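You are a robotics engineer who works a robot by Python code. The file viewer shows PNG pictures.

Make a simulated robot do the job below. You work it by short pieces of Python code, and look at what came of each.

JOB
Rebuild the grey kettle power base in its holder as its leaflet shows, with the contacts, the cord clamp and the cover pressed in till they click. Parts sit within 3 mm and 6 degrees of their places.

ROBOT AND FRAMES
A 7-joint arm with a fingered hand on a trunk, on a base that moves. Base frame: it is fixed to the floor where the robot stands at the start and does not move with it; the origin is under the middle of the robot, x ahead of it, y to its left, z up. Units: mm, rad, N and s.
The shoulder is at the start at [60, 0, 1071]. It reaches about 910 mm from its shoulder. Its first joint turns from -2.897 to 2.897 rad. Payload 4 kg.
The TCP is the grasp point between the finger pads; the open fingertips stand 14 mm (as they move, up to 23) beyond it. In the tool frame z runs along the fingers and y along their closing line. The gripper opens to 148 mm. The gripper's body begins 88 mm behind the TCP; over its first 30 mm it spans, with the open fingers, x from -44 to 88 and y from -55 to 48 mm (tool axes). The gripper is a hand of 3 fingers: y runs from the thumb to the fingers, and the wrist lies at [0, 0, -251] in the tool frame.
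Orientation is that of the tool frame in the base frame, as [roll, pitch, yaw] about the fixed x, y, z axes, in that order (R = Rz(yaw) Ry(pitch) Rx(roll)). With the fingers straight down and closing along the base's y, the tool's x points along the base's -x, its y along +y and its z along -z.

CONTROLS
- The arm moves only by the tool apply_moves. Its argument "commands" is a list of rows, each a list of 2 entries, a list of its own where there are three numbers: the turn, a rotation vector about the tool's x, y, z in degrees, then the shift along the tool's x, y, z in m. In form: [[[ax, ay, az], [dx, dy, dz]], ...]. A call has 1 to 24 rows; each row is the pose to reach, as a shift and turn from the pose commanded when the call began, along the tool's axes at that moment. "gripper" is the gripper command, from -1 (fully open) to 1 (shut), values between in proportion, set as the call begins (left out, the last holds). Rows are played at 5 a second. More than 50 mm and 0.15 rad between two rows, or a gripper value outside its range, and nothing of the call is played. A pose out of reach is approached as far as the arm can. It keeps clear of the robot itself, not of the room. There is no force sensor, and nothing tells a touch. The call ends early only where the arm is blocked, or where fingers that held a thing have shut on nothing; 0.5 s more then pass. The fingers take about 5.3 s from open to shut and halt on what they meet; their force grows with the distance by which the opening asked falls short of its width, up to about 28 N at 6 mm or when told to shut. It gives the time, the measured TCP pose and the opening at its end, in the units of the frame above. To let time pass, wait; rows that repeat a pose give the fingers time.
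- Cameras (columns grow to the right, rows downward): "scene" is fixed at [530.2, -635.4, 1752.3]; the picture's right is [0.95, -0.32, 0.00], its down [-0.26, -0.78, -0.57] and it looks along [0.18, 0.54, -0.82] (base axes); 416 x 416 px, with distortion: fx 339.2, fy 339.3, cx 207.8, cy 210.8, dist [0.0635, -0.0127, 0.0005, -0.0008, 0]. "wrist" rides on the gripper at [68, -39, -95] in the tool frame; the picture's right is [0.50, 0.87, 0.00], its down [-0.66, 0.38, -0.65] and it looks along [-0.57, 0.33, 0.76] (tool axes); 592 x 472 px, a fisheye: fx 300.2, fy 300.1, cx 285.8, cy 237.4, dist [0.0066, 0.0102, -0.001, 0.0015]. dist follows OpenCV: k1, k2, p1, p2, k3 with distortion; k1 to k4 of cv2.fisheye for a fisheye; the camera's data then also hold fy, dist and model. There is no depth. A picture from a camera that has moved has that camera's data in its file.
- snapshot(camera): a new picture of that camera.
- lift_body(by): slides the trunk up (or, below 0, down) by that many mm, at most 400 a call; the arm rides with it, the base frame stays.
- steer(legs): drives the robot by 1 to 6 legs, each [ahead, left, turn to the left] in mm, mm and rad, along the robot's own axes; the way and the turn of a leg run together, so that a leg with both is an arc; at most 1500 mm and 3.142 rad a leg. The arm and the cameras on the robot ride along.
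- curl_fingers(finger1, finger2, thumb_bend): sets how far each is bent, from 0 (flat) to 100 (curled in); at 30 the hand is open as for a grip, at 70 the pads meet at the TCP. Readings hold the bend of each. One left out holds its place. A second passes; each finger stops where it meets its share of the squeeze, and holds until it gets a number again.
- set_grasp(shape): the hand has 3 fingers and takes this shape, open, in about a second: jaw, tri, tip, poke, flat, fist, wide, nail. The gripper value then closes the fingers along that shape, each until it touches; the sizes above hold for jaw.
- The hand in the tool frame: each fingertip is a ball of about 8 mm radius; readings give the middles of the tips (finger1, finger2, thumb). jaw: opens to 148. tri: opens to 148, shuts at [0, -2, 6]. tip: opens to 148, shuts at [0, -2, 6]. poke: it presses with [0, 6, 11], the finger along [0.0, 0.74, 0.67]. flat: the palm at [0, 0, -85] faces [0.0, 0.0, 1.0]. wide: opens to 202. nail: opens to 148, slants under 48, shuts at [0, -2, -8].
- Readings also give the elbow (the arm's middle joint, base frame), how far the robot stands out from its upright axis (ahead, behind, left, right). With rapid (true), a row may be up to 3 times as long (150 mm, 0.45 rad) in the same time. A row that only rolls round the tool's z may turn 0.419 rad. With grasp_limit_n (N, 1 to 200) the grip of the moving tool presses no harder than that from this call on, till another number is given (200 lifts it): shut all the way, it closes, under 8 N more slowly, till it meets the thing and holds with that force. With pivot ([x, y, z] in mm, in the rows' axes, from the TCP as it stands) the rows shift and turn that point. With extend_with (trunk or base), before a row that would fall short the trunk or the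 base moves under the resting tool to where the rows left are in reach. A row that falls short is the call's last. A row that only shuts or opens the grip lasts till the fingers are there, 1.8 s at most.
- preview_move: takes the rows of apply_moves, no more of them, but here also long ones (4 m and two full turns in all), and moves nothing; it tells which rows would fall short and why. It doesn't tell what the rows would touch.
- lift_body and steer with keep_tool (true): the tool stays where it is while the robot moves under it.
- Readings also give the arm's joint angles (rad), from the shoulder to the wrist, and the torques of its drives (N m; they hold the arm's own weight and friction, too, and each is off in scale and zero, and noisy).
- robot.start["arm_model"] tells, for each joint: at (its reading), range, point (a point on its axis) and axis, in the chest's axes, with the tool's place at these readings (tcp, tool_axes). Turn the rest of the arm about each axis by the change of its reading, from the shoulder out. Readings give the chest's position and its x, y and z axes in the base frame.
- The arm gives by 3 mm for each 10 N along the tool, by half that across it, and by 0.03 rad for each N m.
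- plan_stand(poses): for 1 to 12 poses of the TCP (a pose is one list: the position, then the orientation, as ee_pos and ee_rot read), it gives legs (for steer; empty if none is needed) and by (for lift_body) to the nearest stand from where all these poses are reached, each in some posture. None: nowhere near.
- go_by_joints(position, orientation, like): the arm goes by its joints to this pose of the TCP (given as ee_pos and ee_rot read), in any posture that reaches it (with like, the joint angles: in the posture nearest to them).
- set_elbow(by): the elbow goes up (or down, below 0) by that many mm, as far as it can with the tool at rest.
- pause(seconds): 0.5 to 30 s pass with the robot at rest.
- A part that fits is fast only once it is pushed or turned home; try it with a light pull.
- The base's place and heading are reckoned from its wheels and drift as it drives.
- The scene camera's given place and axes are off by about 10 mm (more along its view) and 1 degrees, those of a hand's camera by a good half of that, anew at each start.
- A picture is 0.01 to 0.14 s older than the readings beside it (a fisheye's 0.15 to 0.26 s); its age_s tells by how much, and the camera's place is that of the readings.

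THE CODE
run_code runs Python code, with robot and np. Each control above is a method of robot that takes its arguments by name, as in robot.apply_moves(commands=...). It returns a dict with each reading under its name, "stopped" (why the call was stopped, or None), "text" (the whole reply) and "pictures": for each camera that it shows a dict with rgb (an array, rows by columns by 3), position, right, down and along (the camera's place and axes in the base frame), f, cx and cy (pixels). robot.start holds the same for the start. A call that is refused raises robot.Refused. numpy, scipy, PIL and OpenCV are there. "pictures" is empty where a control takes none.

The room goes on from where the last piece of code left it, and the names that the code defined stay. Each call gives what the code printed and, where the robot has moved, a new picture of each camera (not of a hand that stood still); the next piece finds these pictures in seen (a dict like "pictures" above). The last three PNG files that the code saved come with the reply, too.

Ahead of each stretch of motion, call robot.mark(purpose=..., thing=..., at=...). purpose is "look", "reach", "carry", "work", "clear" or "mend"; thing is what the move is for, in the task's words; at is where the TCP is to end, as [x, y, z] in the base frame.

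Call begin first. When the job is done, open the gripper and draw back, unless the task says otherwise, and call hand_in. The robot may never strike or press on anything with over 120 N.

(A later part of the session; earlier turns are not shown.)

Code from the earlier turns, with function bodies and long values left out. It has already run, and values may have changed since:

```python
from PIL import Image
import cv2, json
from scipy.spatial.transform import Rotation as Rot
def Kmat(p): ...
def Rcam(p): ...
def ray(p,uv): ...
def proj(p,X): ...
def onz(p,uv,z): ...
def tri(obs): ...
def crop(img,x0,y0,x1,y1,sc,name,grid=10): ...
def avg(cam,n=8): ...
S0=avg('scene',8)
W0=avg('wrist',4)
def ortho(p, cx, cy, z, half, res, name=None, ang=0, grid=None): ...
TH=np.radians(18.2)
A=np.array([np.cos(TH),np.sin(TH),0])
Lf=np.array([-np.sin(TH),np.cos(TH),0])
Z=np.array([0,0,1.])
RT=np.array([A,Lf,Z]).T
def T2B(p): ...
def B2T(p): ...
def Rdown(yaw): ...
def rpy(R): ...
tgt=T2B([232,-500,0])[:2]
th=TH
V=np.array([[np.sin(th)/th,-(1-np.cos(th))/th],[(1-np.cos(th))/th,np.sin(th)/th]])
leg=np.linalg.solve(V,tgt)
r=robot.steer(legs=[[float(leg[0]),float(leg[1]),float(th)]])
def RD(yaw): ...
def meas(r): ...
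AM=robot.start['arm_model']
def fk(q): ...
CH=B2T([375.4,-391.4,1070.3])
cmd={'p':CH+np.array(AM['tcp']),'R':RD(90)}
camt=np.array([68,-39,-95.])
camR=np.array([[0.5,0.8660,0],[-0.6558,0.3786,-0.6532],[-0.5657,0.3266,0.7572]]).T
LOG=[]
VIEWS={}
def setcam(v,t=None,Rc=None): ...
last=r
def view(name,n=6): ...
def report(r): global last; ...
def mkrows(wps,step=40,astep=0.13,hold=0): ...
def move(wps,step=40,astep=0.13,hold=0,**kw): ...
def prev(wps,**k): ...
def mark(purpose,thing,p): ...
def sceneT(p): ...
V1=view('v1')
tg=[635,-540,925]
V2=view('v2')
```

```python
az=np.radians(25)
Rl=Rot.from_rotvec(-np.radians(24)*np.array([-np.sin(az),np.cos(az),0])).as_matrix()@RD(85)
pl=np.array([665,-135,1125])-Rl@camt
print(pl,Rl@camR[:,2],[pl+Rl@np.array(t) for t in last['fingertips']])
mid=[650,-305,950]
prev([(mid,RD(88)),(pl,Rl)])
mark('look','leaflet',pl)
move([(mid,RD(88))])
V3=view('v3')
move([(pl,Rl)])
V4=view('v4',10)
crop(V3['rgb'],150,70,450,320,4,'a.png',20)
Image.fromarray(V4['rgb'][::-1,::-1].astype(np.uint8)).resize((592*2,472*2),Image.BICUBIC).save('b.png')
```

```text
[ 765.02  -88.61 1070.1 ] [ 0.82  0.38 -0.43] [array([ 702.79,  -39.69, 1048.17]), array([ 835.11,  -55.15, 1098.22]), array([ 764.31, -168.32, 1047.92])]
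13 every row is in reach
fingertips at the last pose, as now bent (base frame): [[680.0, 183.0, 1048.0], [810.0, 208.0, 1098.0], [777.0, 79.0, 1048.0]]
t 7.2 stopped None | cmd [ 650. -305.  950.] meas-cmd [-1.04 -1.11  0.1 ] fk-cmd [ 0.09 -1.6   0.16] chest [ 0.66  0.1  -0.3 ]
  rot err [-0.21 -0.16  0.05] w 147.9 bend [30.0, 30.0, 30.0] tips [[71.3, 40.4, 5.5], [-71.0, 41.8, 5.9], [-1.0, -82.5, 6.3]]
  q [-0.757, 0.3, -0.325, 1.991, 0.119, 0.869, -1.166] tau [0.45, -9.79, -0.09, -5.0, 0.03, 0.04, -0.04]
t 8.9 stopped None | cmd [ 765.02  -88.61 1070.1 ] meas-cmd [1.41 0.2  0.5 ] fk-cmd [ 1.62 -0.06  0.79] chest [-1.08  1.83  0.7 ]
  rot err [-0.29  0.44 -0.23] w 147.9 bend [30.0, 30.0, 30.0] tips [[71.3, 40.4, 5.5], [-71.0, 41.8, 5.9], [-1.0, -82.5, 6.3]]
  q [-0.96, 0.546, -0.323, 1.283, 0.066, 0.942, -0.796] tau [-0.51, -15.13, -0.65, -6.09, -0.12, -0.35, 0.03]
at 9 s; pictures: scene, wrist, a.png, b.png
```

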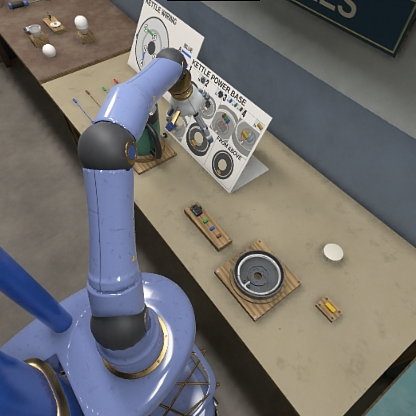

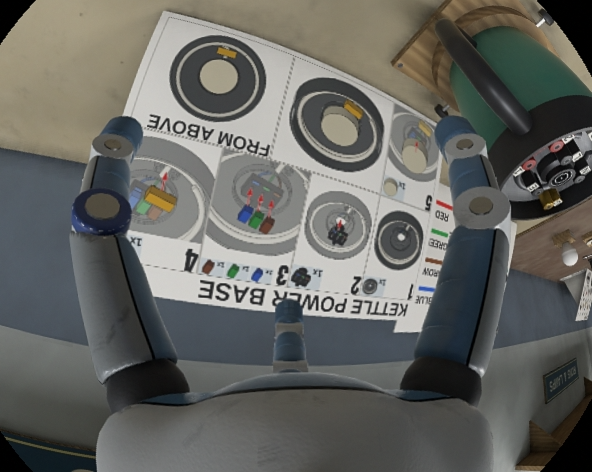

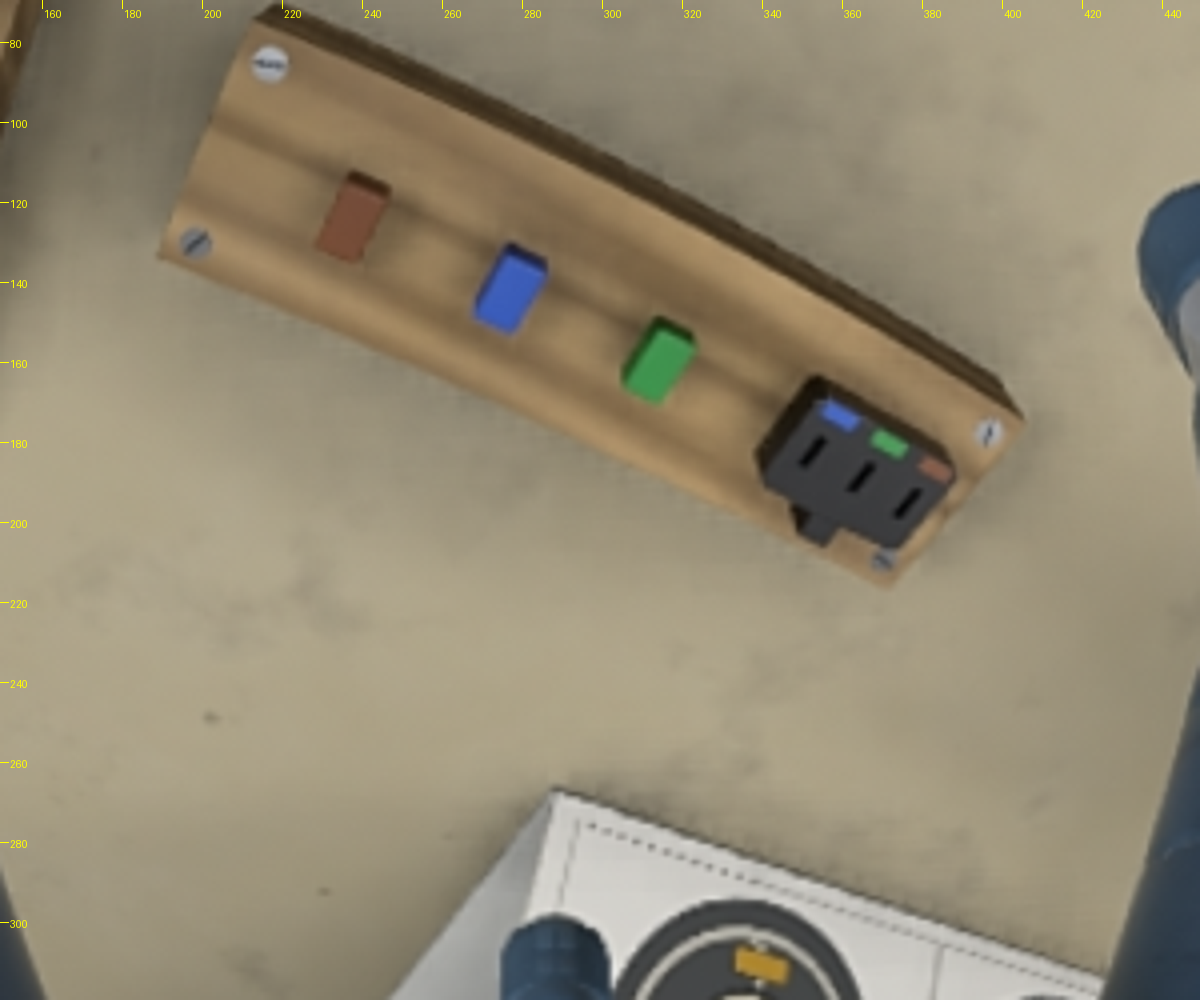

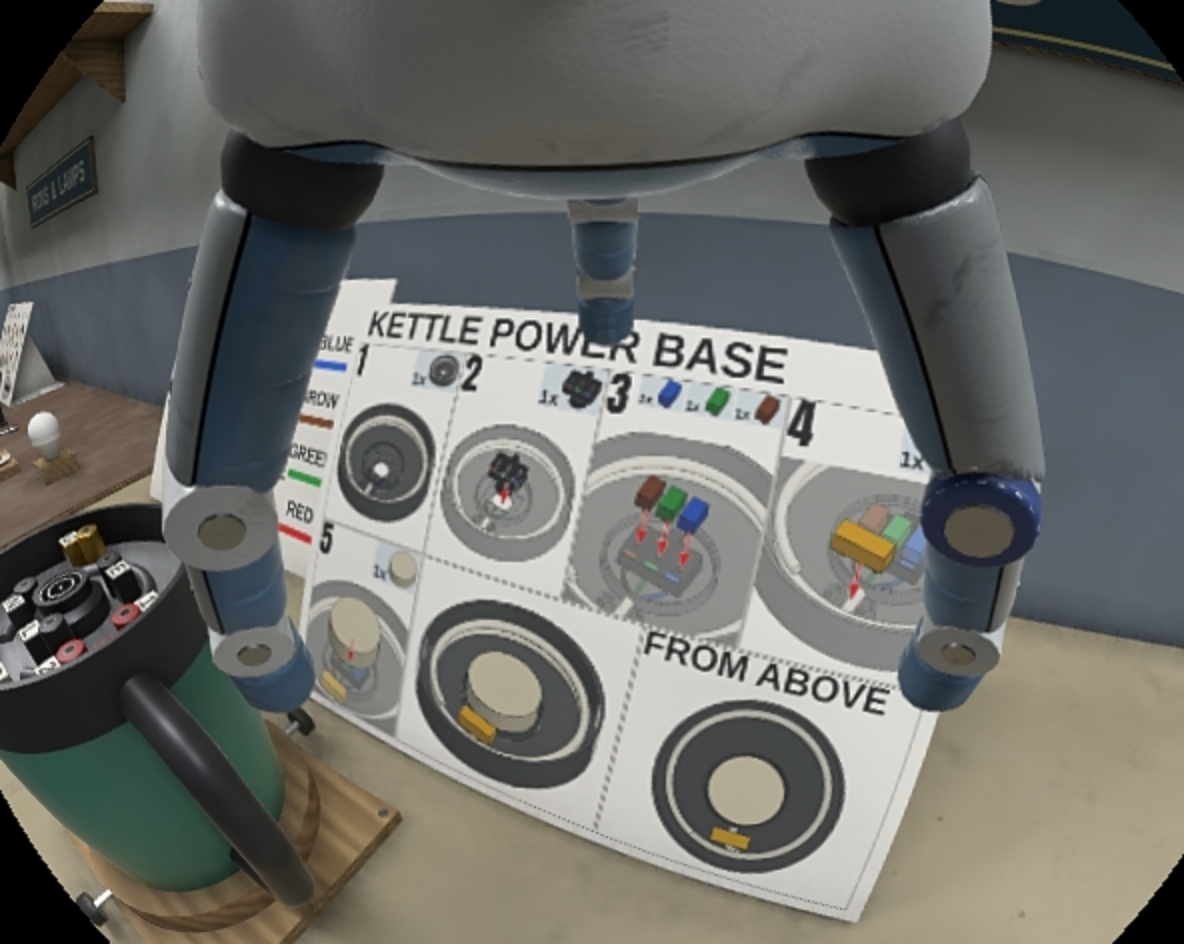

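```python
V4=view('v4',24)
im=V4['rgb'][::-1,::-1]
crop(im,210,170,400,330,7,'a.png',0)
crop(im,370,190,480,340,8,'b.png',0)
crop(im,145,260,440,450,4,'c.png',0)
```

```text
at 9 s; pictures: a.png, b.png, c.png
```

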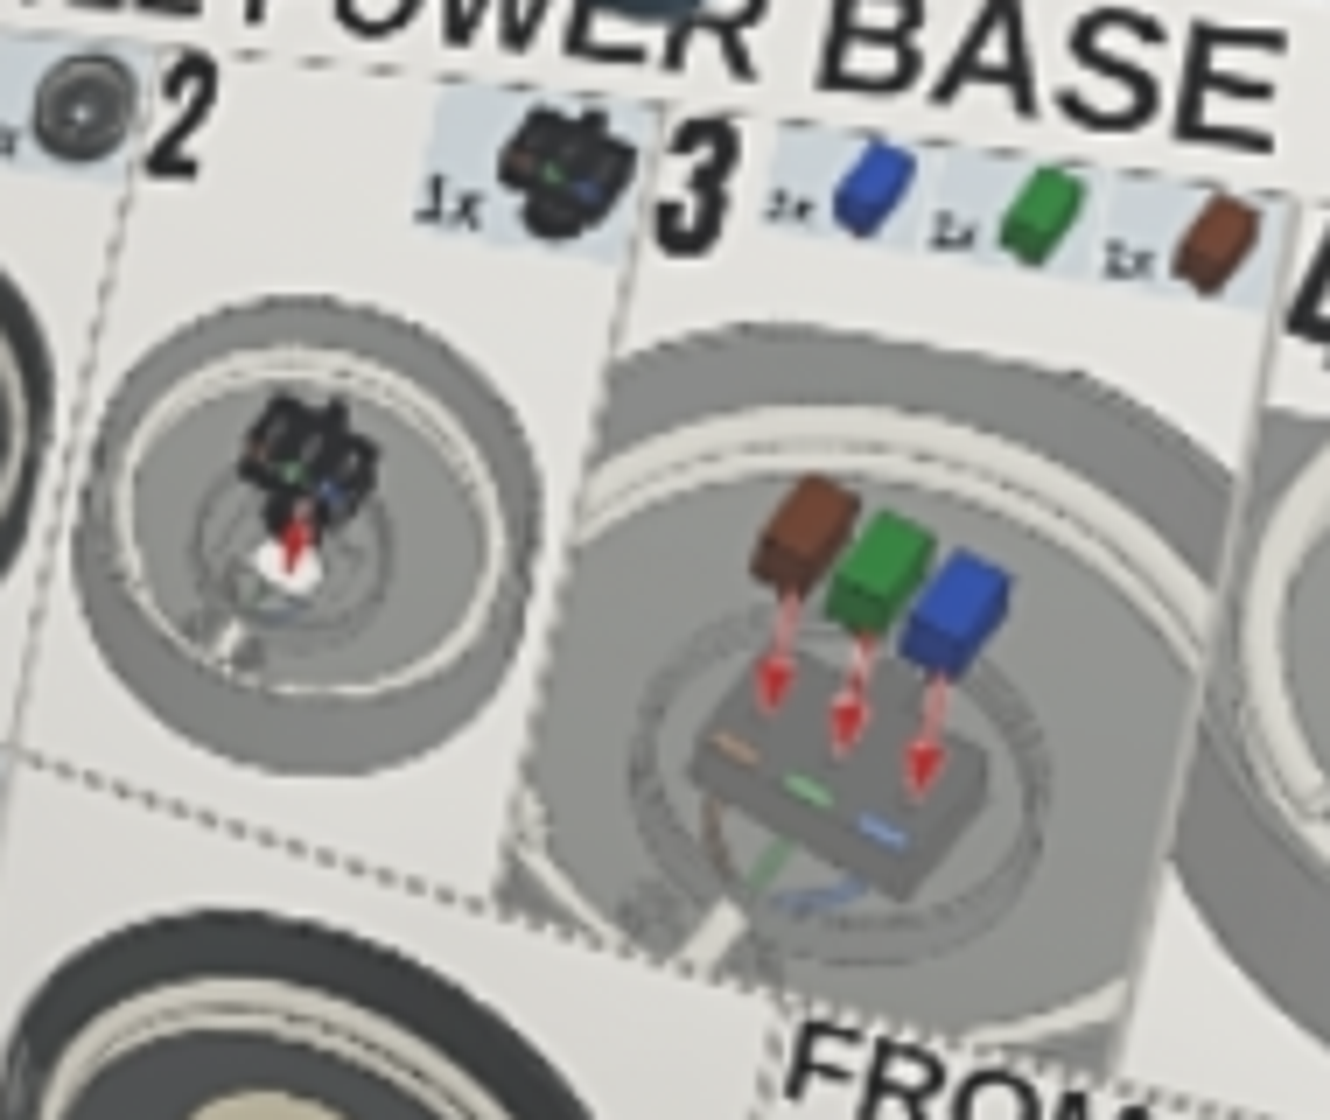

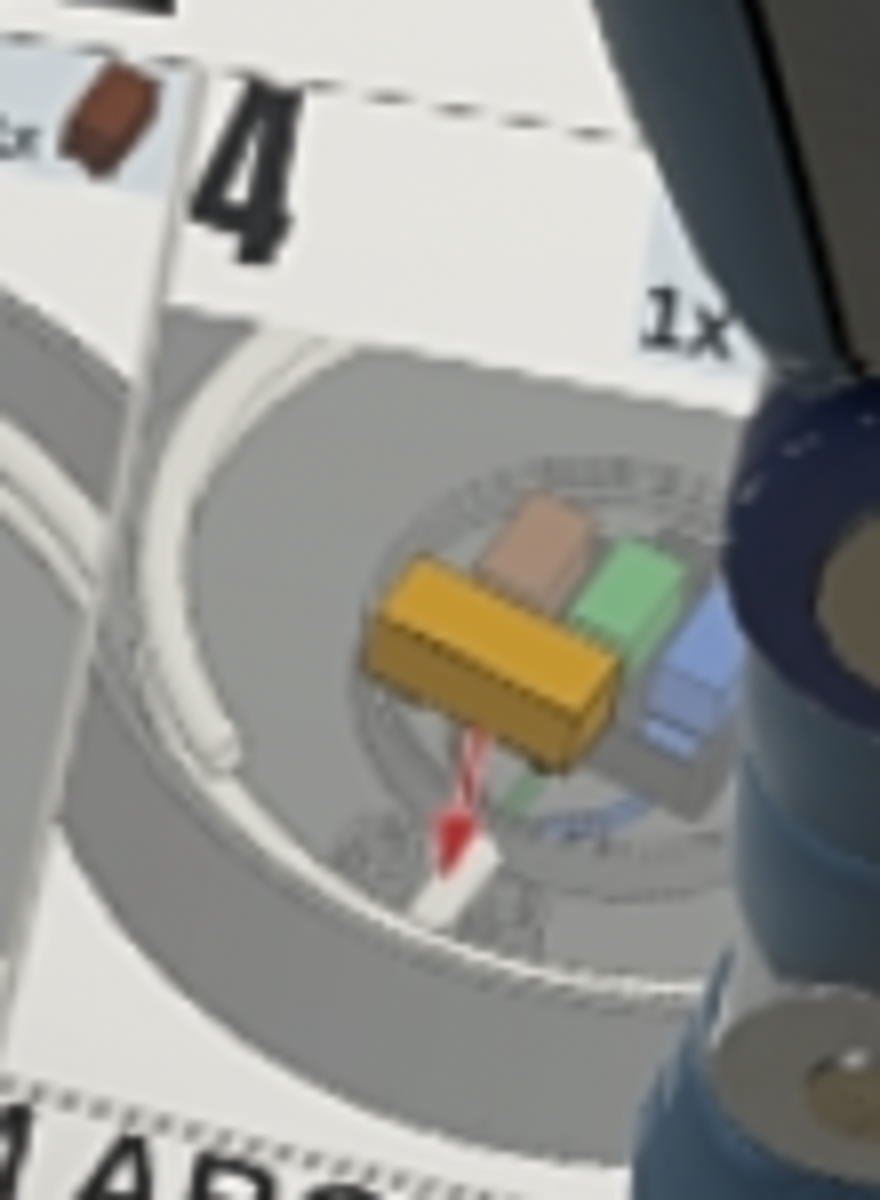

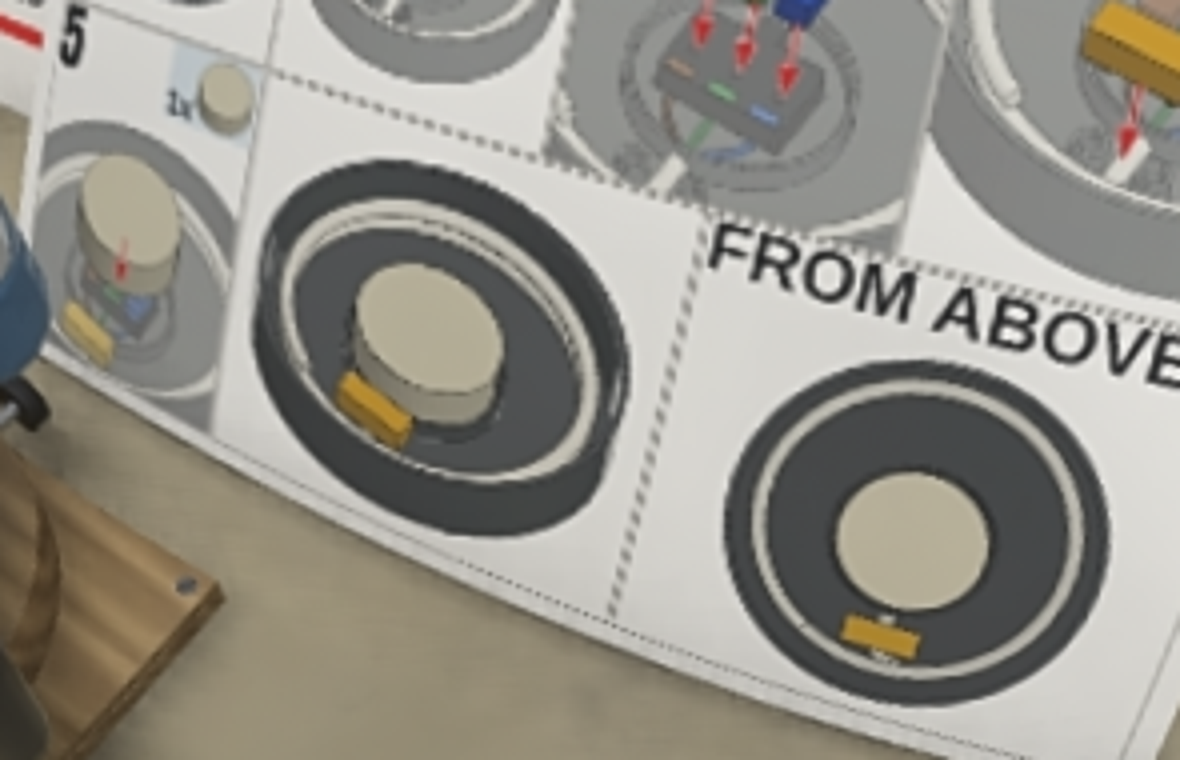

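```python
crop(V1['rgb'],180,120,460,300,5,'a.png',10)
Image.fromarray(V3['rgb'].astype(np.uint8)).resize((592*2,472*2),Image.BICUBIC).save('b.png')
Image.fromarray(V2['rgb'].astype(np.uint8)).resize((592*2,472*2),Image.BICUBIC).save('c.png')
```

```text
at 9 s; pictures: a.png, b.png, c.png
```

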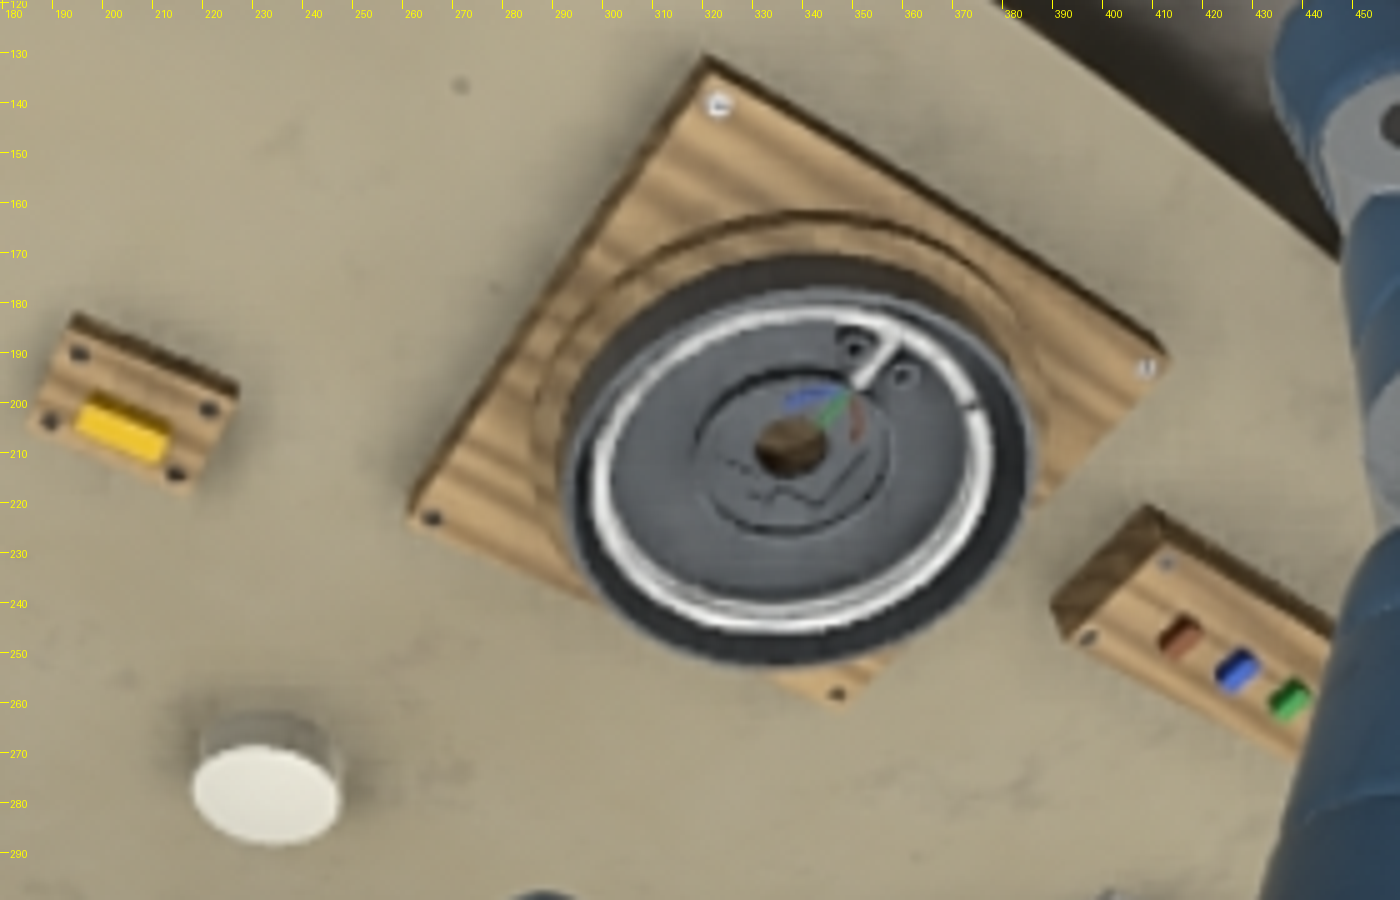

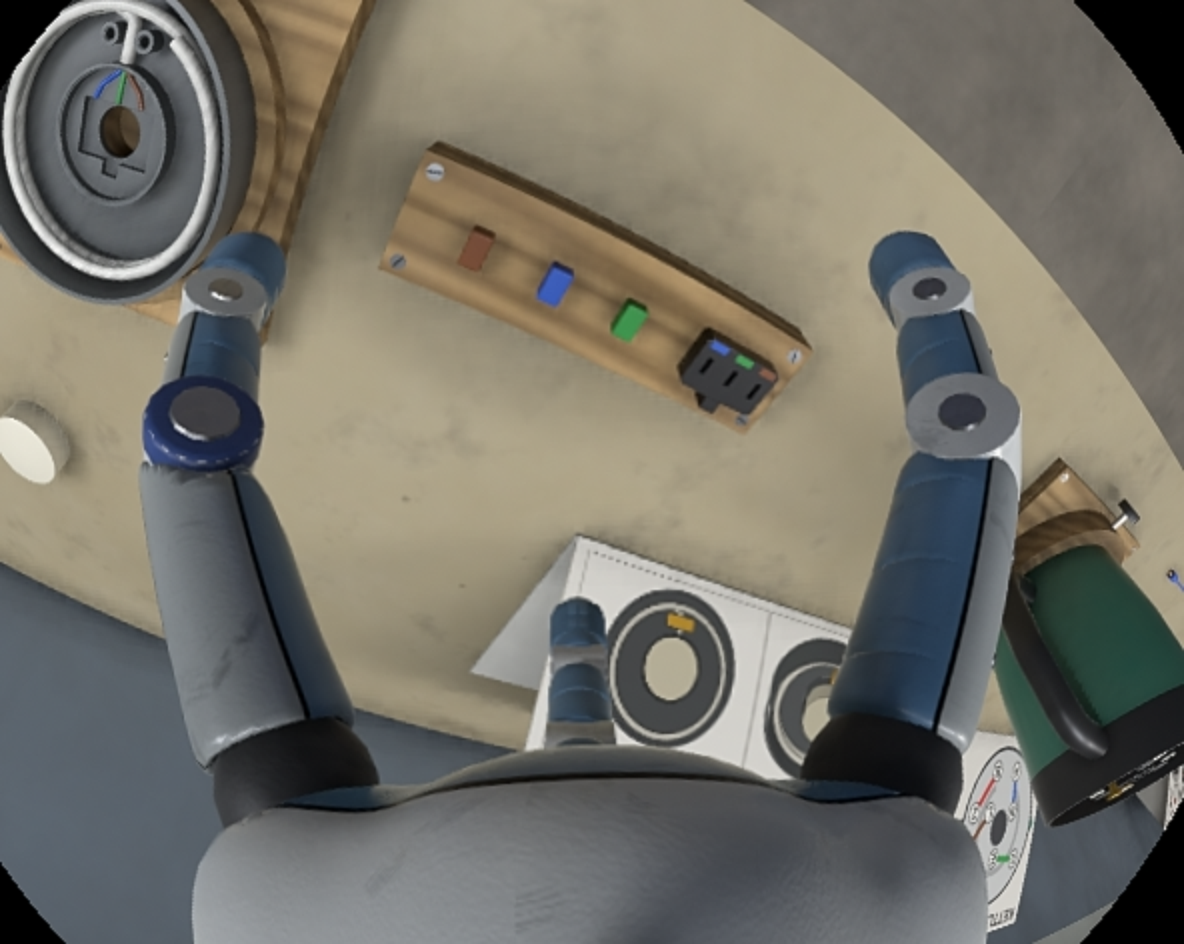

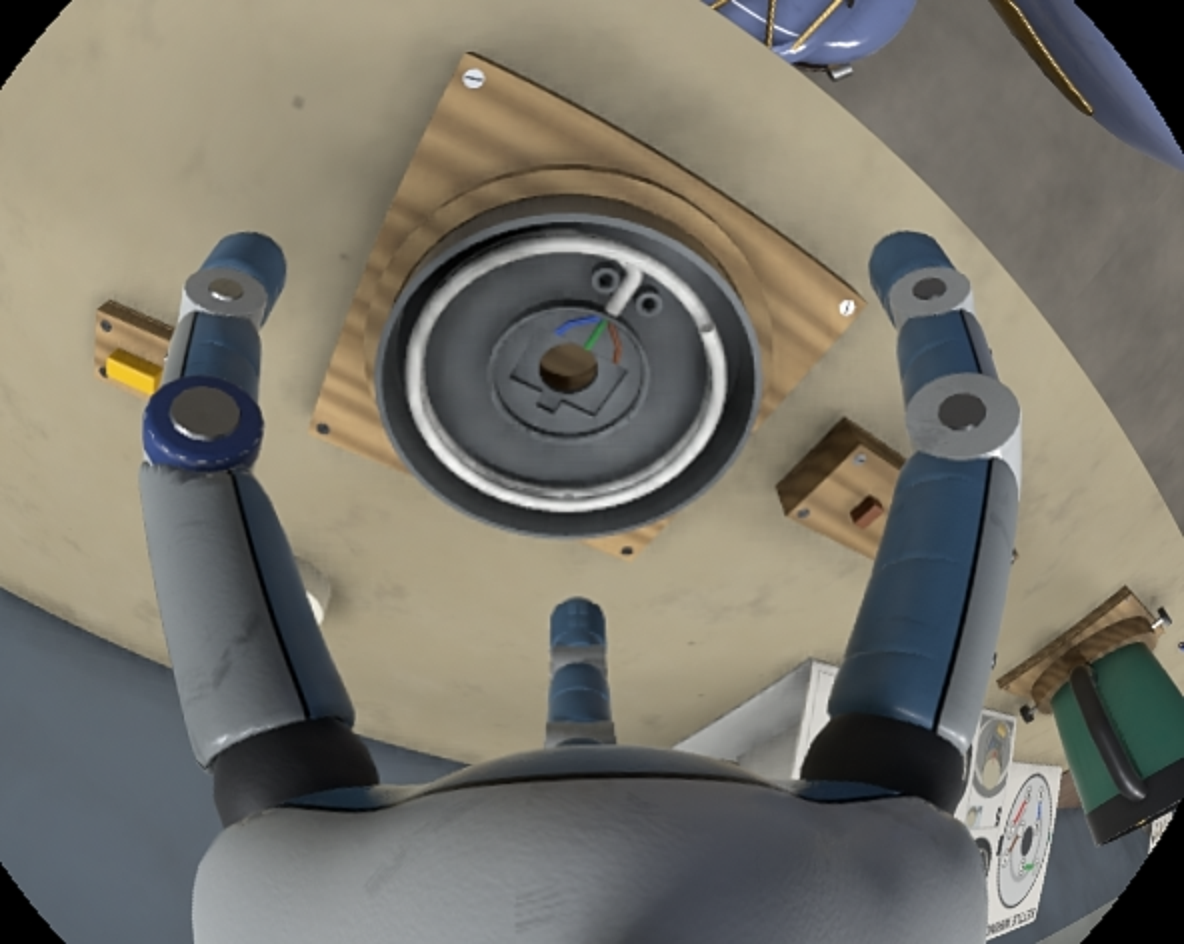

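```python
def refine(v,uv,rad,mode='screw'):
    # centroid of neutral-coloured blob on wood / dark blob
    im=v['rgb']; uv=np.array(uv,float); s=6
    for it in range(4):
        R=rad*1.7+1; g=np.arange(-R,R+1e-6,1/s); U,Vv=np.meshgrid(g,g)
        pt=cv2.remap(im.astype(np.float32),(U+uv[0]).astype(np.float32),(Vv+uv[1]).astype(np.float32),cv2.INTER_LINEAR)
        f=-(pt[...,0]-pt[...,2]) if mode=='screw' else -pt.mean(2)
        rr=np.hypot(U,Vv); bg=np.median(f[(rr>rad*1.3+.3)&(rr<R)]); fg=np.percentile(f[rr<rad*.7],70)
        w=np.clip(((f-bg)/(fg-bg)-.3)/.4,0,1)*(rr<rad*1.3+.7)
        uv=uv+np.array([(w*U).sum(),(w*Vv).sum()])/w.sum()
    return uv
OBS={}
def add(vn,name,uv,rad=None,mode='screw'):
    u=refine(VIEWS[vn],uv,rad,mode) if rad else np.array(uv,float)
    OBS[(vn,name)]=u
    if np.linalg.norm(u-uv)>0.6: print(vn,name,uv,u)
for n,uv,rd in [('hNR',(323.2,140.3),2.8),('hNL',(408.7,193),2.2),('hFR',(265.9,223.1),2),('hFL',(347,258.2),1.8),('rNR',(412.8,232.2),1.8),('rFR',(397,247),1.6),('cNR',(195.4,190.4),2),('cNL',(221.2,201.3),2),('cFR',(189.7,203.7),1.9),('cFL',(214.7,214.2),1.9)]: add('v1',n,uv,rd)
add('v1','sp1',(271.6,136.5),1.7,'dark')
for n,uv,rd in [('hNR',(236.2,38.8),5),('hNL',(423,153.3),4),('hFR',(161,213.8),3),('hFL',(313,274.8),2.5),('rNR',(429.7,229),2.8),('rFR',(401.2,256),2.6),('cNR',(52.5,162.5),2.8)]: add('v2',n,uv,rd)
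add('v2','sp1',(148.5,50.5),3,'dark'); add('v2','sp2',(345.3,320.8),1.3,'dark')
for n,uv,rd in [('rNR',(216.8,85.3),4.6),('rFR',(198.5,130.2),4),('rNL',(397,177.7),3.5)]: add('v3',n,uv,rd)
add('v3','sp2',(202.2,248.8),1.7,'dark')
names=sorted({n for _,n in OBS})
for n in names:
    ob=[(VIEWS[v],u) for (v,m),u in OBS.items() if m==n]
    if len(ob)>1: print(n,*tri(ob))
print(onz(V3,(364.8,188.8),820),onz(V3,(364.8,188.8),815))
```

```text
v1 hFL (347, 258.2) [347.5 259.9]
v1 rNR (412.8, 232.2) [413.12 231.61]
v1 rFR (397, 247) [396.79 247.64]
cNR [ 764.08 -732.14  795.05] [1.288528829073131, 1.2885288290731223]
hFL [ 762.61 -431.89  801.06] [0.18087266364693178, 0.18087266364680862]
hFR [ 764.63 -602.93  799.24] [1.1945103827695212, 1.1945103827695862]
hNL [ 593.95 -422.56  786.59] [0.8487957688378813, 0.8487957688379546]
hNR [ 593.23 -603.21  796.71] [0.29860178512805197, 0.2986017851278664]
rFR [ 691.39 -366.92  802.31] [2.119258658982684, 1.6221984051958385, 1.7385684358985098]
rNR [ 647.46 -366.95  802.14] [2.6801075740436433, 1.538422831778038, 2.0737537815500926]
sp1 [ 631.13 -665.83  780.74] [0.7148395995030684, 0.7148395995029707]
sp2 [ 847.07 -316.48  778.63] [1.5482520665853523, 1.5482520665852508]
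[ 668.31 -215.11  820.  ] [ 670.26 -212.3   815.  ]
at 9 s; pictures: none, as the robot has not moved
```

```python
OBS[('v1','hFL')]=np.array([347,258.2]); OBS[('v1','rNR')]=np.array([412.8,232.1]); OBS[('v1','rFR')]=np.array([397,247.1])
tg=[680,-213,872]
prev([(tg,RD(0))])
mark('reach','connector block',[680,-213,820])
move([(tg,RD(0))],gripper=1-2*72/148)
V5=view('v5',10)
Image.fromarray(V5['rgb'].astype(np.uint8)).resize((592*2,472*2),Image.BICUBIC).save('b.png')
```

```text
12 every row is in reach
fingertips at the last pose, as now bent (base frame): [[729.0, 90.0, 866.0], [773.0, -44.0, 866.0], [634.0, -15.0, 866.0]]
t 11.9 stopped None | cmd [ 680. -213.  872.] meas-cmd [-0.62 -0.9   2.8 ] fk-cmd [ 0.24 -0.5   1.98] chest [-1.27  1.89  0.6 ]
  rot err [ 0.11  0.09 -0.14] w 71.4 bend [51.0, 51.0, 50.0] tips [[37.0, 22.0, 5.9], [-37.9, 21.4, 6.1], [-0.1, -44.2, 6.3]]
  q [-1.018, 0.663, -0.534, 1.761, 0.438, 0.836, 0.279] tau [0.6, -13.12, -2.15, -4.55, 0.06, -0.02, -0.01]
at 12 s; pictures: scene, wrist, b.png
```

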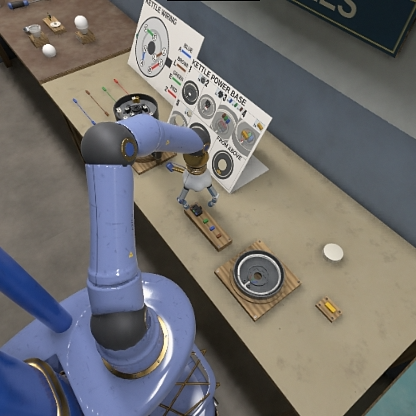

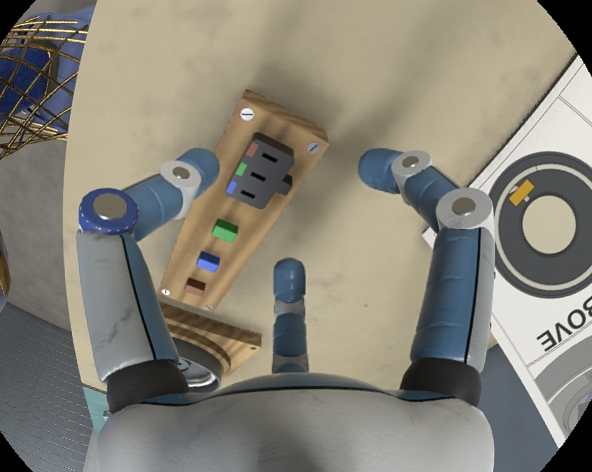

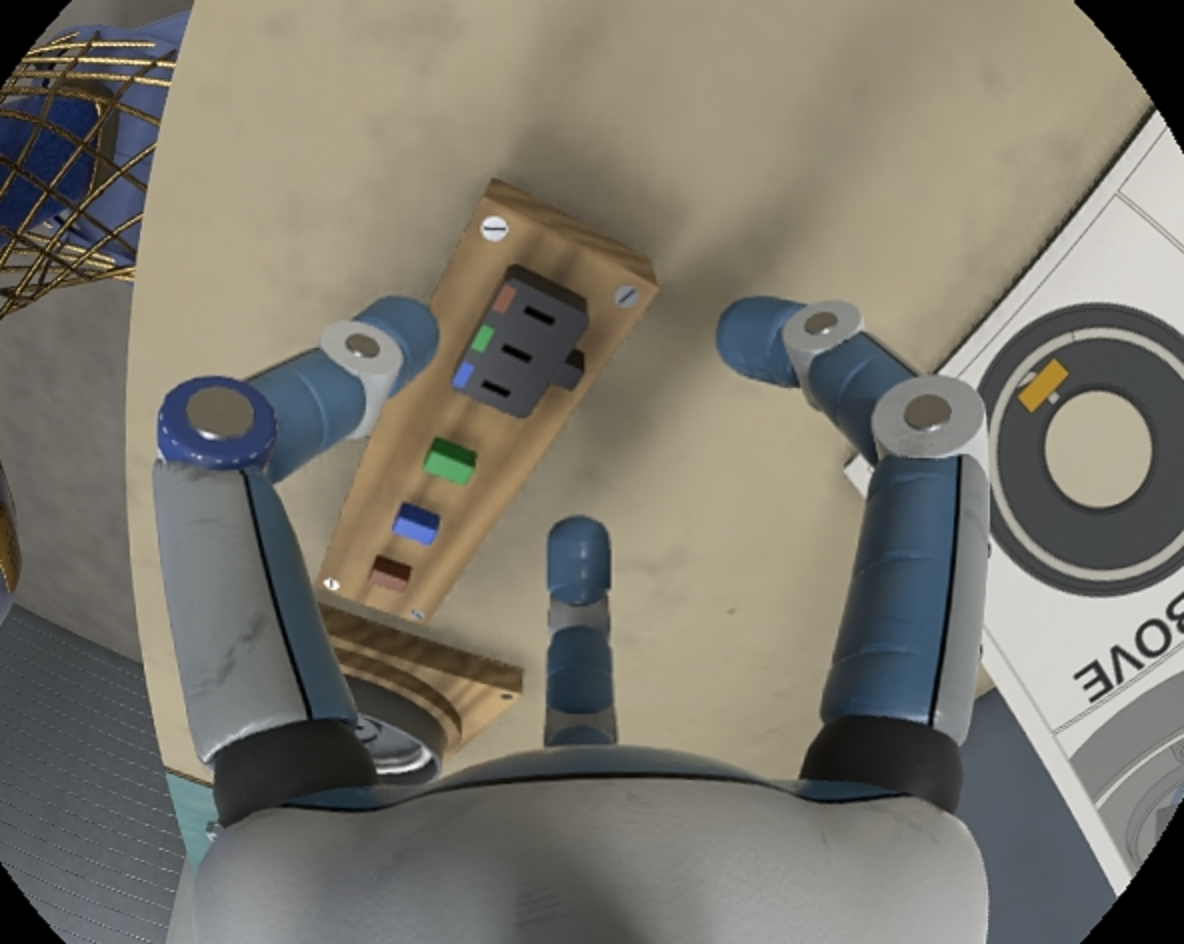

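```python
for n,uv,rd in [('rNL',(247,114),6.8),('rFL',(312.7,148),6),('rNR',(165.2,291.3),3.5),('rFR',(208.5,307),3),('hFL',(253,348),2.3)]: add('v5',n,uv,rd)
add('v5','sp2',(365.5,305),1.8,'dark')
crop(V5['rgb'],205,100,335,220,9,'a.png',10)
crop(V3['rgb'],325,150,415,225,13,'b.png',10)
crop(V5['rgb'],150,205,320,360,7,'c.png',10)
```

```text
v5 rNR (165.2, 291.3) [165.08 292.08]
at 12 s; pictures: a.png, b.png, c.png
```

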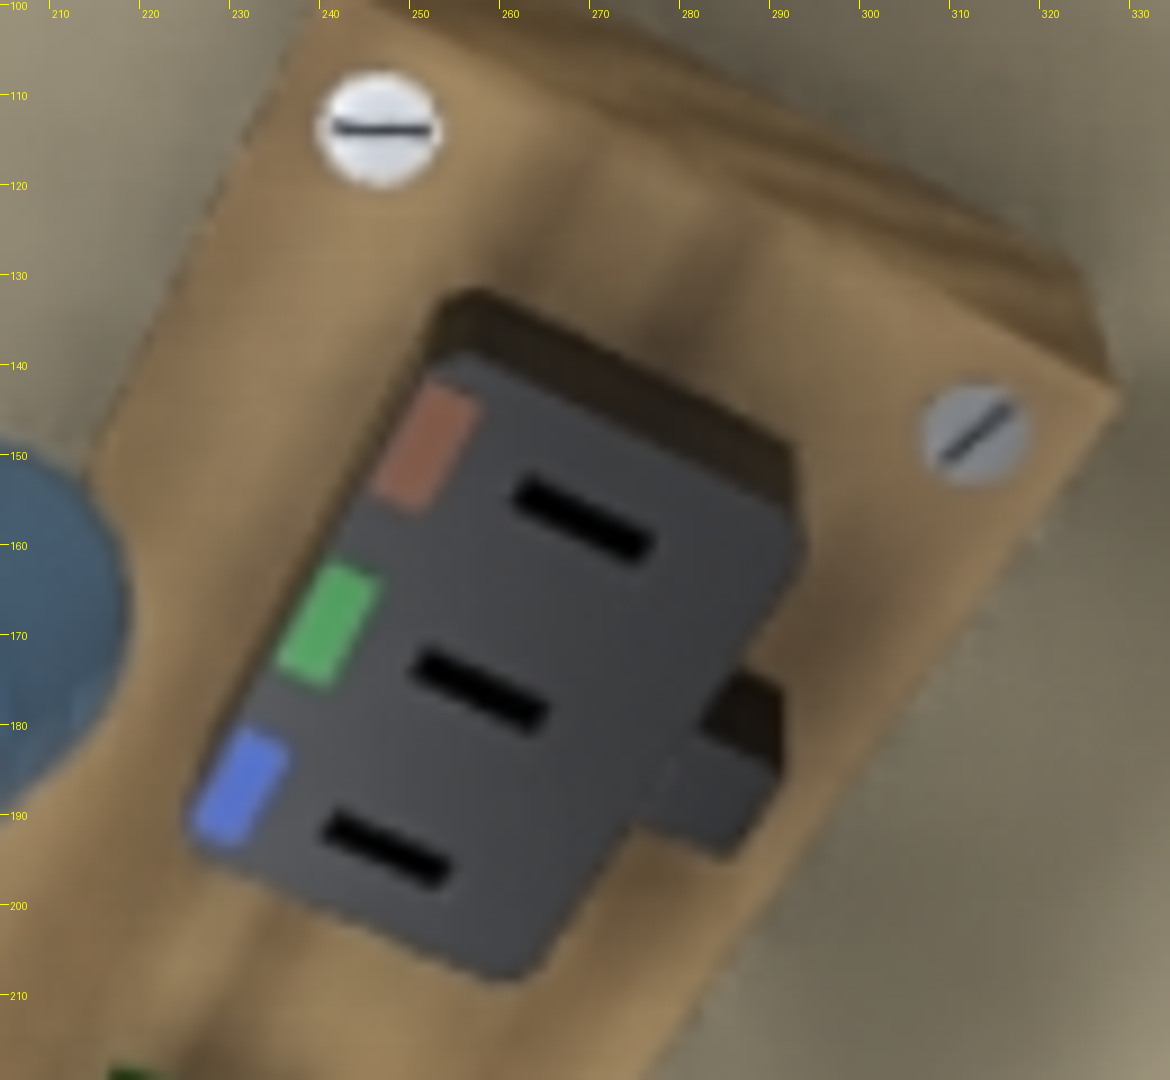

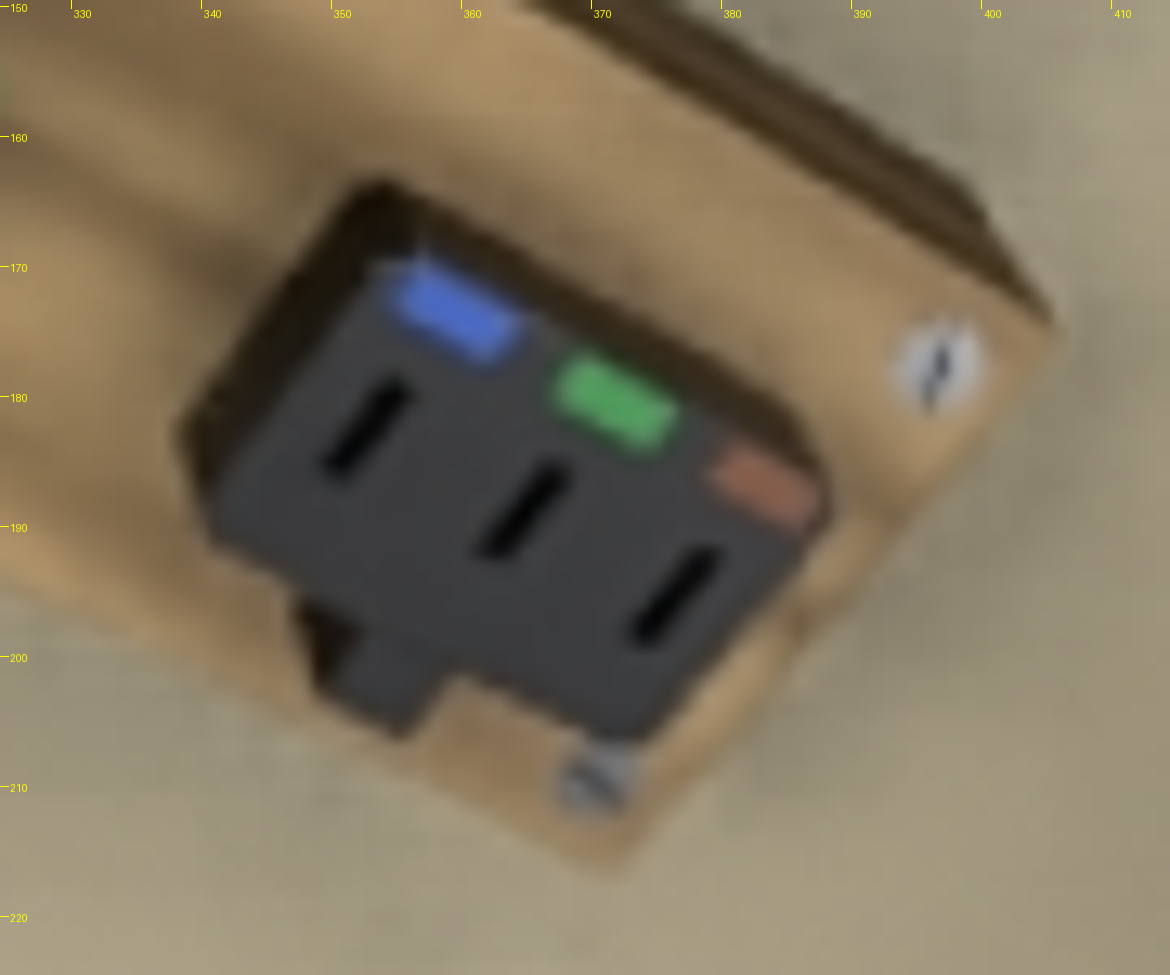

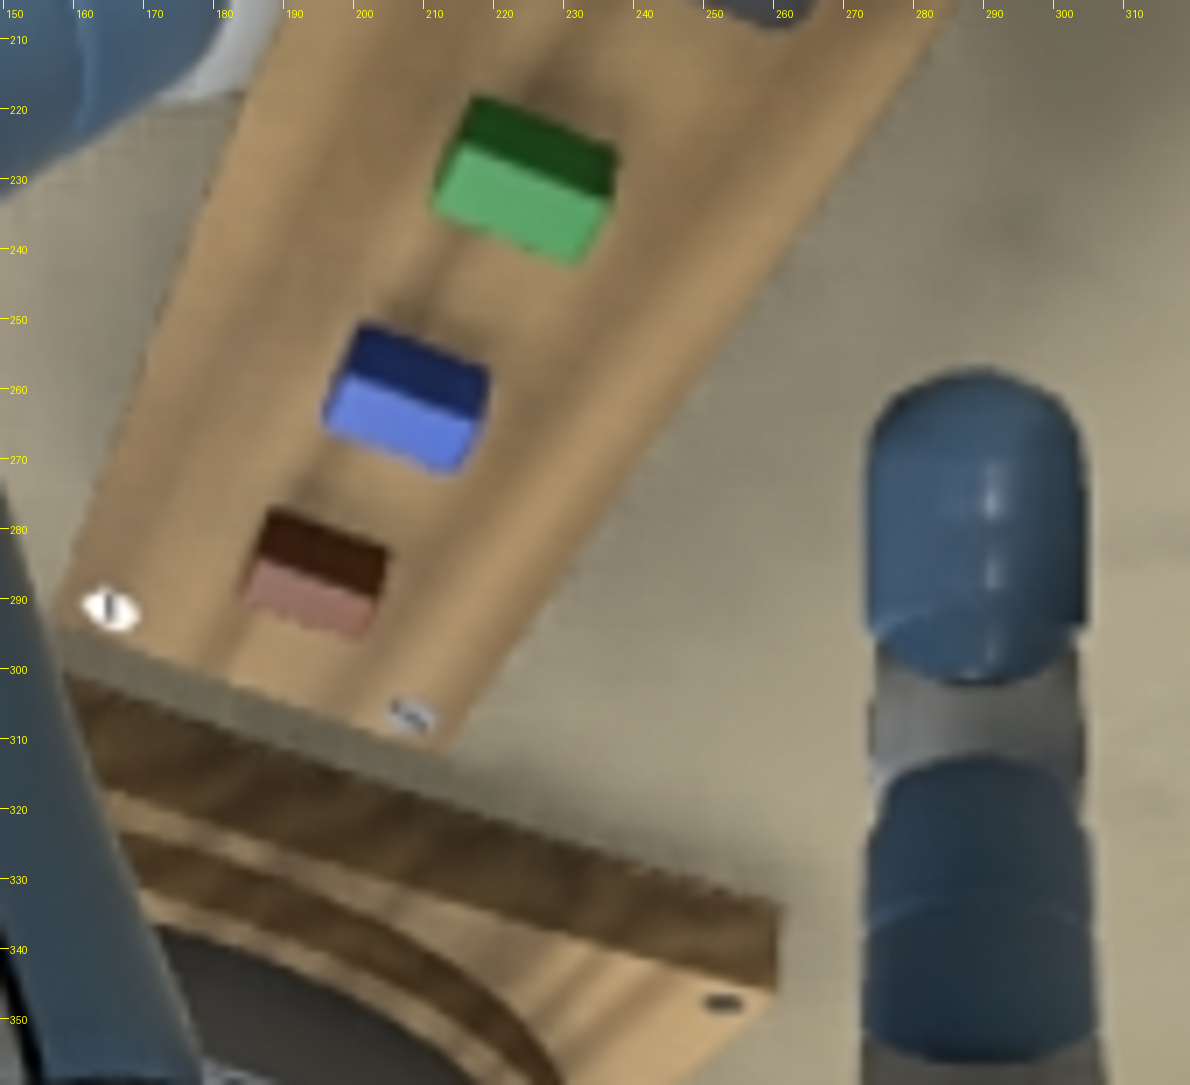

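```python
from scipy.optimize import least_squares
def blob(v,uv,rad,fn,thr=0.5):
    # centroid of connected region where fn(rgb) is above the half level
    im=v['rgb'].astype(np.float32); s=6; g=np.arange(-rad,rad+1e-6,1/s); U,Vv=np.meshgrid(g,g)
    pt=cv2.remap(im,(U+uv[0]).astype(np.float32),(Vv+uv[1]).astype(np.float32),cv2.INTER_CUBIC)
    f=fn(pt); c=len(g)//2; fg=f[c-3:c+4,c-3:c+4].mean(); bg=np.median(np.r_[f[0],f[-1],f[:,0],f[:,-1]])
    m=((f-bg)/(fg-bg)>thr).astype(np.uint8); n,lab=cv2.connectedComponents(m); m=lab==lab[c,c]
    return np.array(uv)+np.array([U[m].mean(),Vv[m].mean()])
dark=lambda p:-p.mean(2)
for vn,L in [('v5',[('slBr',(269.2,157.3)),('slG',(257.8,176.2)),('slBl',(247.3,193.8))]),('v3',[('slBr',(376.3,195.2)),('slG',(364.7,188.7)),('slBl',(352.6,182.3))])]:
    for n,uv in L:
        u=blob(VIEWS[vn],uv,9 if vn=='v5' else 5.5,dark); OBS[(vn,n)]=u; print(vn,n,u)
for vn,L in [('v5',[('kG',(224.1,233.6)),('kBl',(207.0,265.0)),('kBr',(194.3,290.0))]),('v3',[('kG',(314.1,161.3)),('kBl',(276.7,143.2)),('kBr',(237.3,124.7)),('rFL',(370.2,209.2))]),('v1',[('kG',(437.6,260.2)),('kBl',(427.1,254.5)),('kBr',(416.0,247.8))])]:
    for n,uv in L: OBS[(vn,n)]=np.array(uv)
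def posprior(v):
    pf,Rf=fk(v['q']); pf=pf+CH; pm,Rm=v['meas']; pc,Rc=v['cmd']
    p=0.7*pf+0.3*pm
    R=Rot.from_matrix([Rf,Rm]).mean([0.4,0.6]).as_matrix(); return p,R
camt0=np.array([68,-39,-95.]); u_,_,vt_=np.linalg.svd(camR); camR0=u_@vt_
PTS={}; TIPOBS=[]
GROUPS=[['hNR','hNL','hFR','hFL'],['rNR','rNL','rFR','rFL'],['cNR','cNL','cFR','cFL'],['sp1','sp2'],['slBr','slG','slBl'],['kG','kBl','kBr']]
def BA(verbose=True,sp=0.5,sr=0.07):
    global camt,camR
    vs=sorted({v for v,_ in OBS}); ns=sorted({n for _,n in OBS})
    pri={v:posprior(VIEWS[v]) for v in vs}
    for n in ns:
        if n not in PTS:
            ob=[(VIEWS[v],u) for (v,m),u in OBS.items() if m==n]
            PTS[n]=tri(ob)[0] if len(ob)>1 else onz(*ob[0],800)
    x0=np.r_[np.zeros(6+6*len(vs)),np.concatenate([PTS[n] for n in ns])]
    idx={v:([ns.index(n) for (w,n) in OBS if w==v],np.array([u for (w,n),u in OBS.items() if w==v])) for v in vs}
    def unpack(x):
        t=camt0+x[:3]; Rc=Rot.from_rotvec(np.radians(x[3:6])).as_matrix()@camR0
        for i,v in enumerate(vs):
            d=x[6+6*i:12+6*i]; V=VIEWS[v]; V['p']=pri[v][0]+d[:3]; V['R']=Rot.from_rotvec(np.radians(d[3:])).as_matrix()@pri[v][1]; setcam(V,t,Rc)
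        return t,Rc,x[6+6*len(vs):].reshape(-1,3)
    def res(x):
        t,Rc,P=unpack(x); r=[]
        for v in vs: r.append(((proj(VIEWS[v],P[idx[v][0]])-idx[v][1])/0.25).ravel())
        r.append(x[:3]/4); r.append(x[3:6]/0.5)
        d=x[6:6+6*len(vs)].reshape(-1,6); r.append((d[:,:3]/sp).ravel()); r.append((d[:,3:]/sr).ravel())
        for g in GROUPS:
            z=np.array([P[ns.index(n),2] for n in g if n in ns])
            if len(z): r.append((z-z.mean())/0.1)
        if TIPOBS:
            tc=toolcam(t,Rc)
            for X,u,s in TIPOBS: r.append((proj(tc,X)-u)/s)
        return np.concatenate(r)
    s=least_squares(res,x0,loss='soft_l1',f_scale=2); camt,camR,P=unpack(s.x)
    C=np.linalg.pinv(s.jac.T@s.jac); sd=np.sqrt(np.diag(C))
    for n,p in zip(ns,P): PTS[n]=p
    print('cam',s.x[:6],'sd',sd[:6],'cost',s.cost)
    if verbose:
        for i,v in enumerate(vs): print(v,s.x[6+6*i:12+6*i],'p-cmd',VIEWS[v]['p']-VIEWS[v]['cmd'][0],'res',np.abs(proj(VIEWS[v],P[idx[v][0]])-idx[v][1]).max().round(2))
        for i,n in enumerate(ns): print(n,PTS[n],sd[6+6*len(vs)+3*i:][:3])
def toolcam(t=None,Rc=None,rgb=None):
    v={k:V1[k] for k in ('f','fy','cx','cy','dist','model')}; v['p']=np.zeros(3); v['R']=np.eye(3); v['rgb']=rgb; return setcam(v,t,Rc)
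BA()
from PIL import ImageDraw
def overlay(v,box,sc,name,lines=(),pts=(),grid=10,gain=1.0):
    x0,y0,x1,y1=box; im=crop(255*(v['rgb']/255.)**(1/gain),x0,y0,x1,y1,sc,name,grid); d=ImageDraw.Draw(im)
    for Ln in lines:
        uv=(proj(v,np.array(Ln))-[x0,y0]+.5)*sc; d.line([tuple(q) for q in uv],fill=(255,0,0),width=1)
    for P in pts:
        q=(proj(v,np.array(P))-[x0,y0]+.5)*sc; d.line([q[0]-4,q[1],q[0]+4,q[1]],fill=(0,255,255)); d.line([q[0],q[1]-4,q[0],q[1]+4],fill=(0,255,255))
    im.save(name)
def ballsil(o,c,r=8):
    d=c-o; D=np.linalg.norm(d); d=d/D; e1=np.cross(d,[0.3,0.2,1]); e1/=np.linalg.norm(e1); e2=np.cross(d,e1); t=np.linspace(0,2*np.pi,60)
    rr=r*np.sqrt(1-(r/D)**2); cc=c-d*r*r/D
    return cc+rr*(np.outer(np.cos(t),e1)+np.outer(np.sin(t),e2))
tc=toolcam(rgb=V5['rgb']); overlay(tc,(150,130,430,310),5,'a.png',[ballsil(camt,t) for t in V5['tips']],V5['tips'])
tc=toolcam(rgb=V3['rgb']); overlay(tc,(80,100,500,350),3,'b.png',[ballsil(camt,t) for t in V3['tips']],V3['tips'],20)
```

```text
v5 slBr [269.3  157.44]
v5 slG [258.04 176.3 ]
v5 slBl [247.65 193.97]
v3 slBr [376.32 195.44]
v3 slG [364.91 188.9 ]
v3 slBl [352.76 182.47]
cam [ 5.17 -6.03  0.09 -0.82 -0.21  0.25] sd [0.92 0.83 4.   0.09 0.11 0.13] cost 14.370998321204395
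v1 [-0.13 -0.13  0.26  0.04 -0.02  0.02] p-cmd [-0.51 -0.15  0.18] res 0.3
v2 [ 0.23  0.5  -0.1   0.   -0.    0.01] p-cmd [-0.17  0.16  0.63] res 0.13
v3 [-0.1  -0.42 -0.35 -0.04  0.02  0.04] p-cmd [-0.35 -1.88 -0.21] res 0.37
v5 [ 0.    0.08  0.17 -0.   -0.01 -0.07] p-cmd [-0.01 -0.54  2.4 ] res 0.5
cFL [ 788.29 -688.1   796.87] [1.38 0.91 4.17]
cFR [ 787.98 -734.12  796.87] [1.44 0.95 4.17]
cNL [ 758.2  -688.17  796.87] [1.3  0.89 4.17]
cNR [ 757.95 -734.07  796.87] [1.29 0.93 4.17]
hFL [ 759.89 -434.53  803.2 ] [0.59 0.59 4.08]
hFR [ 758.72 -605.9   803.21] [0.9  0.73 4.08]
hNL [ 588.2  -433.65  803.21] [0.74 0.78 4.08]
hNR [ 588.08 -605.47  803.21] [0.89 0.79 4.08]
kBl [ 664.6 -308.5  817.1] [0.6  0.6  4.06]
kBr [ 664.38 -343.71  817.05] [0.62 0.6  4.06]
kG [ 664.68 -273.09  817.08] [0.61 0.62 4.06]
rFL [ 685.68 -194.18  809.63] [0.66 0.72 4.06]
rFR [ 685.53 -371.73  809.62] [0.58 0.59 4.06]
rNL [ 643.21 -193.99  809.66] [0.71 0.76 4.06]
rNR [ 642.89 -371.66  809.66] [0.64 0.63 4.05]
slBl [ 664.42 -233.94  821.41] [0.64 0.67 4.05]
slBr [ 664.54 -206.71  821.44] [0.66 0.72 4.05]
slG [ 664.45 -220.3   821.41] [0.65 0.69 4.05]
sp1 [ 625.51 -666.99  785.39] [0.97 0.86 4.1 ]
sp2 [ 839.68 -322.88  785.39] [0.64 0.6  4.1 ]
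at 12 s; pictures: a.png, b.png
```

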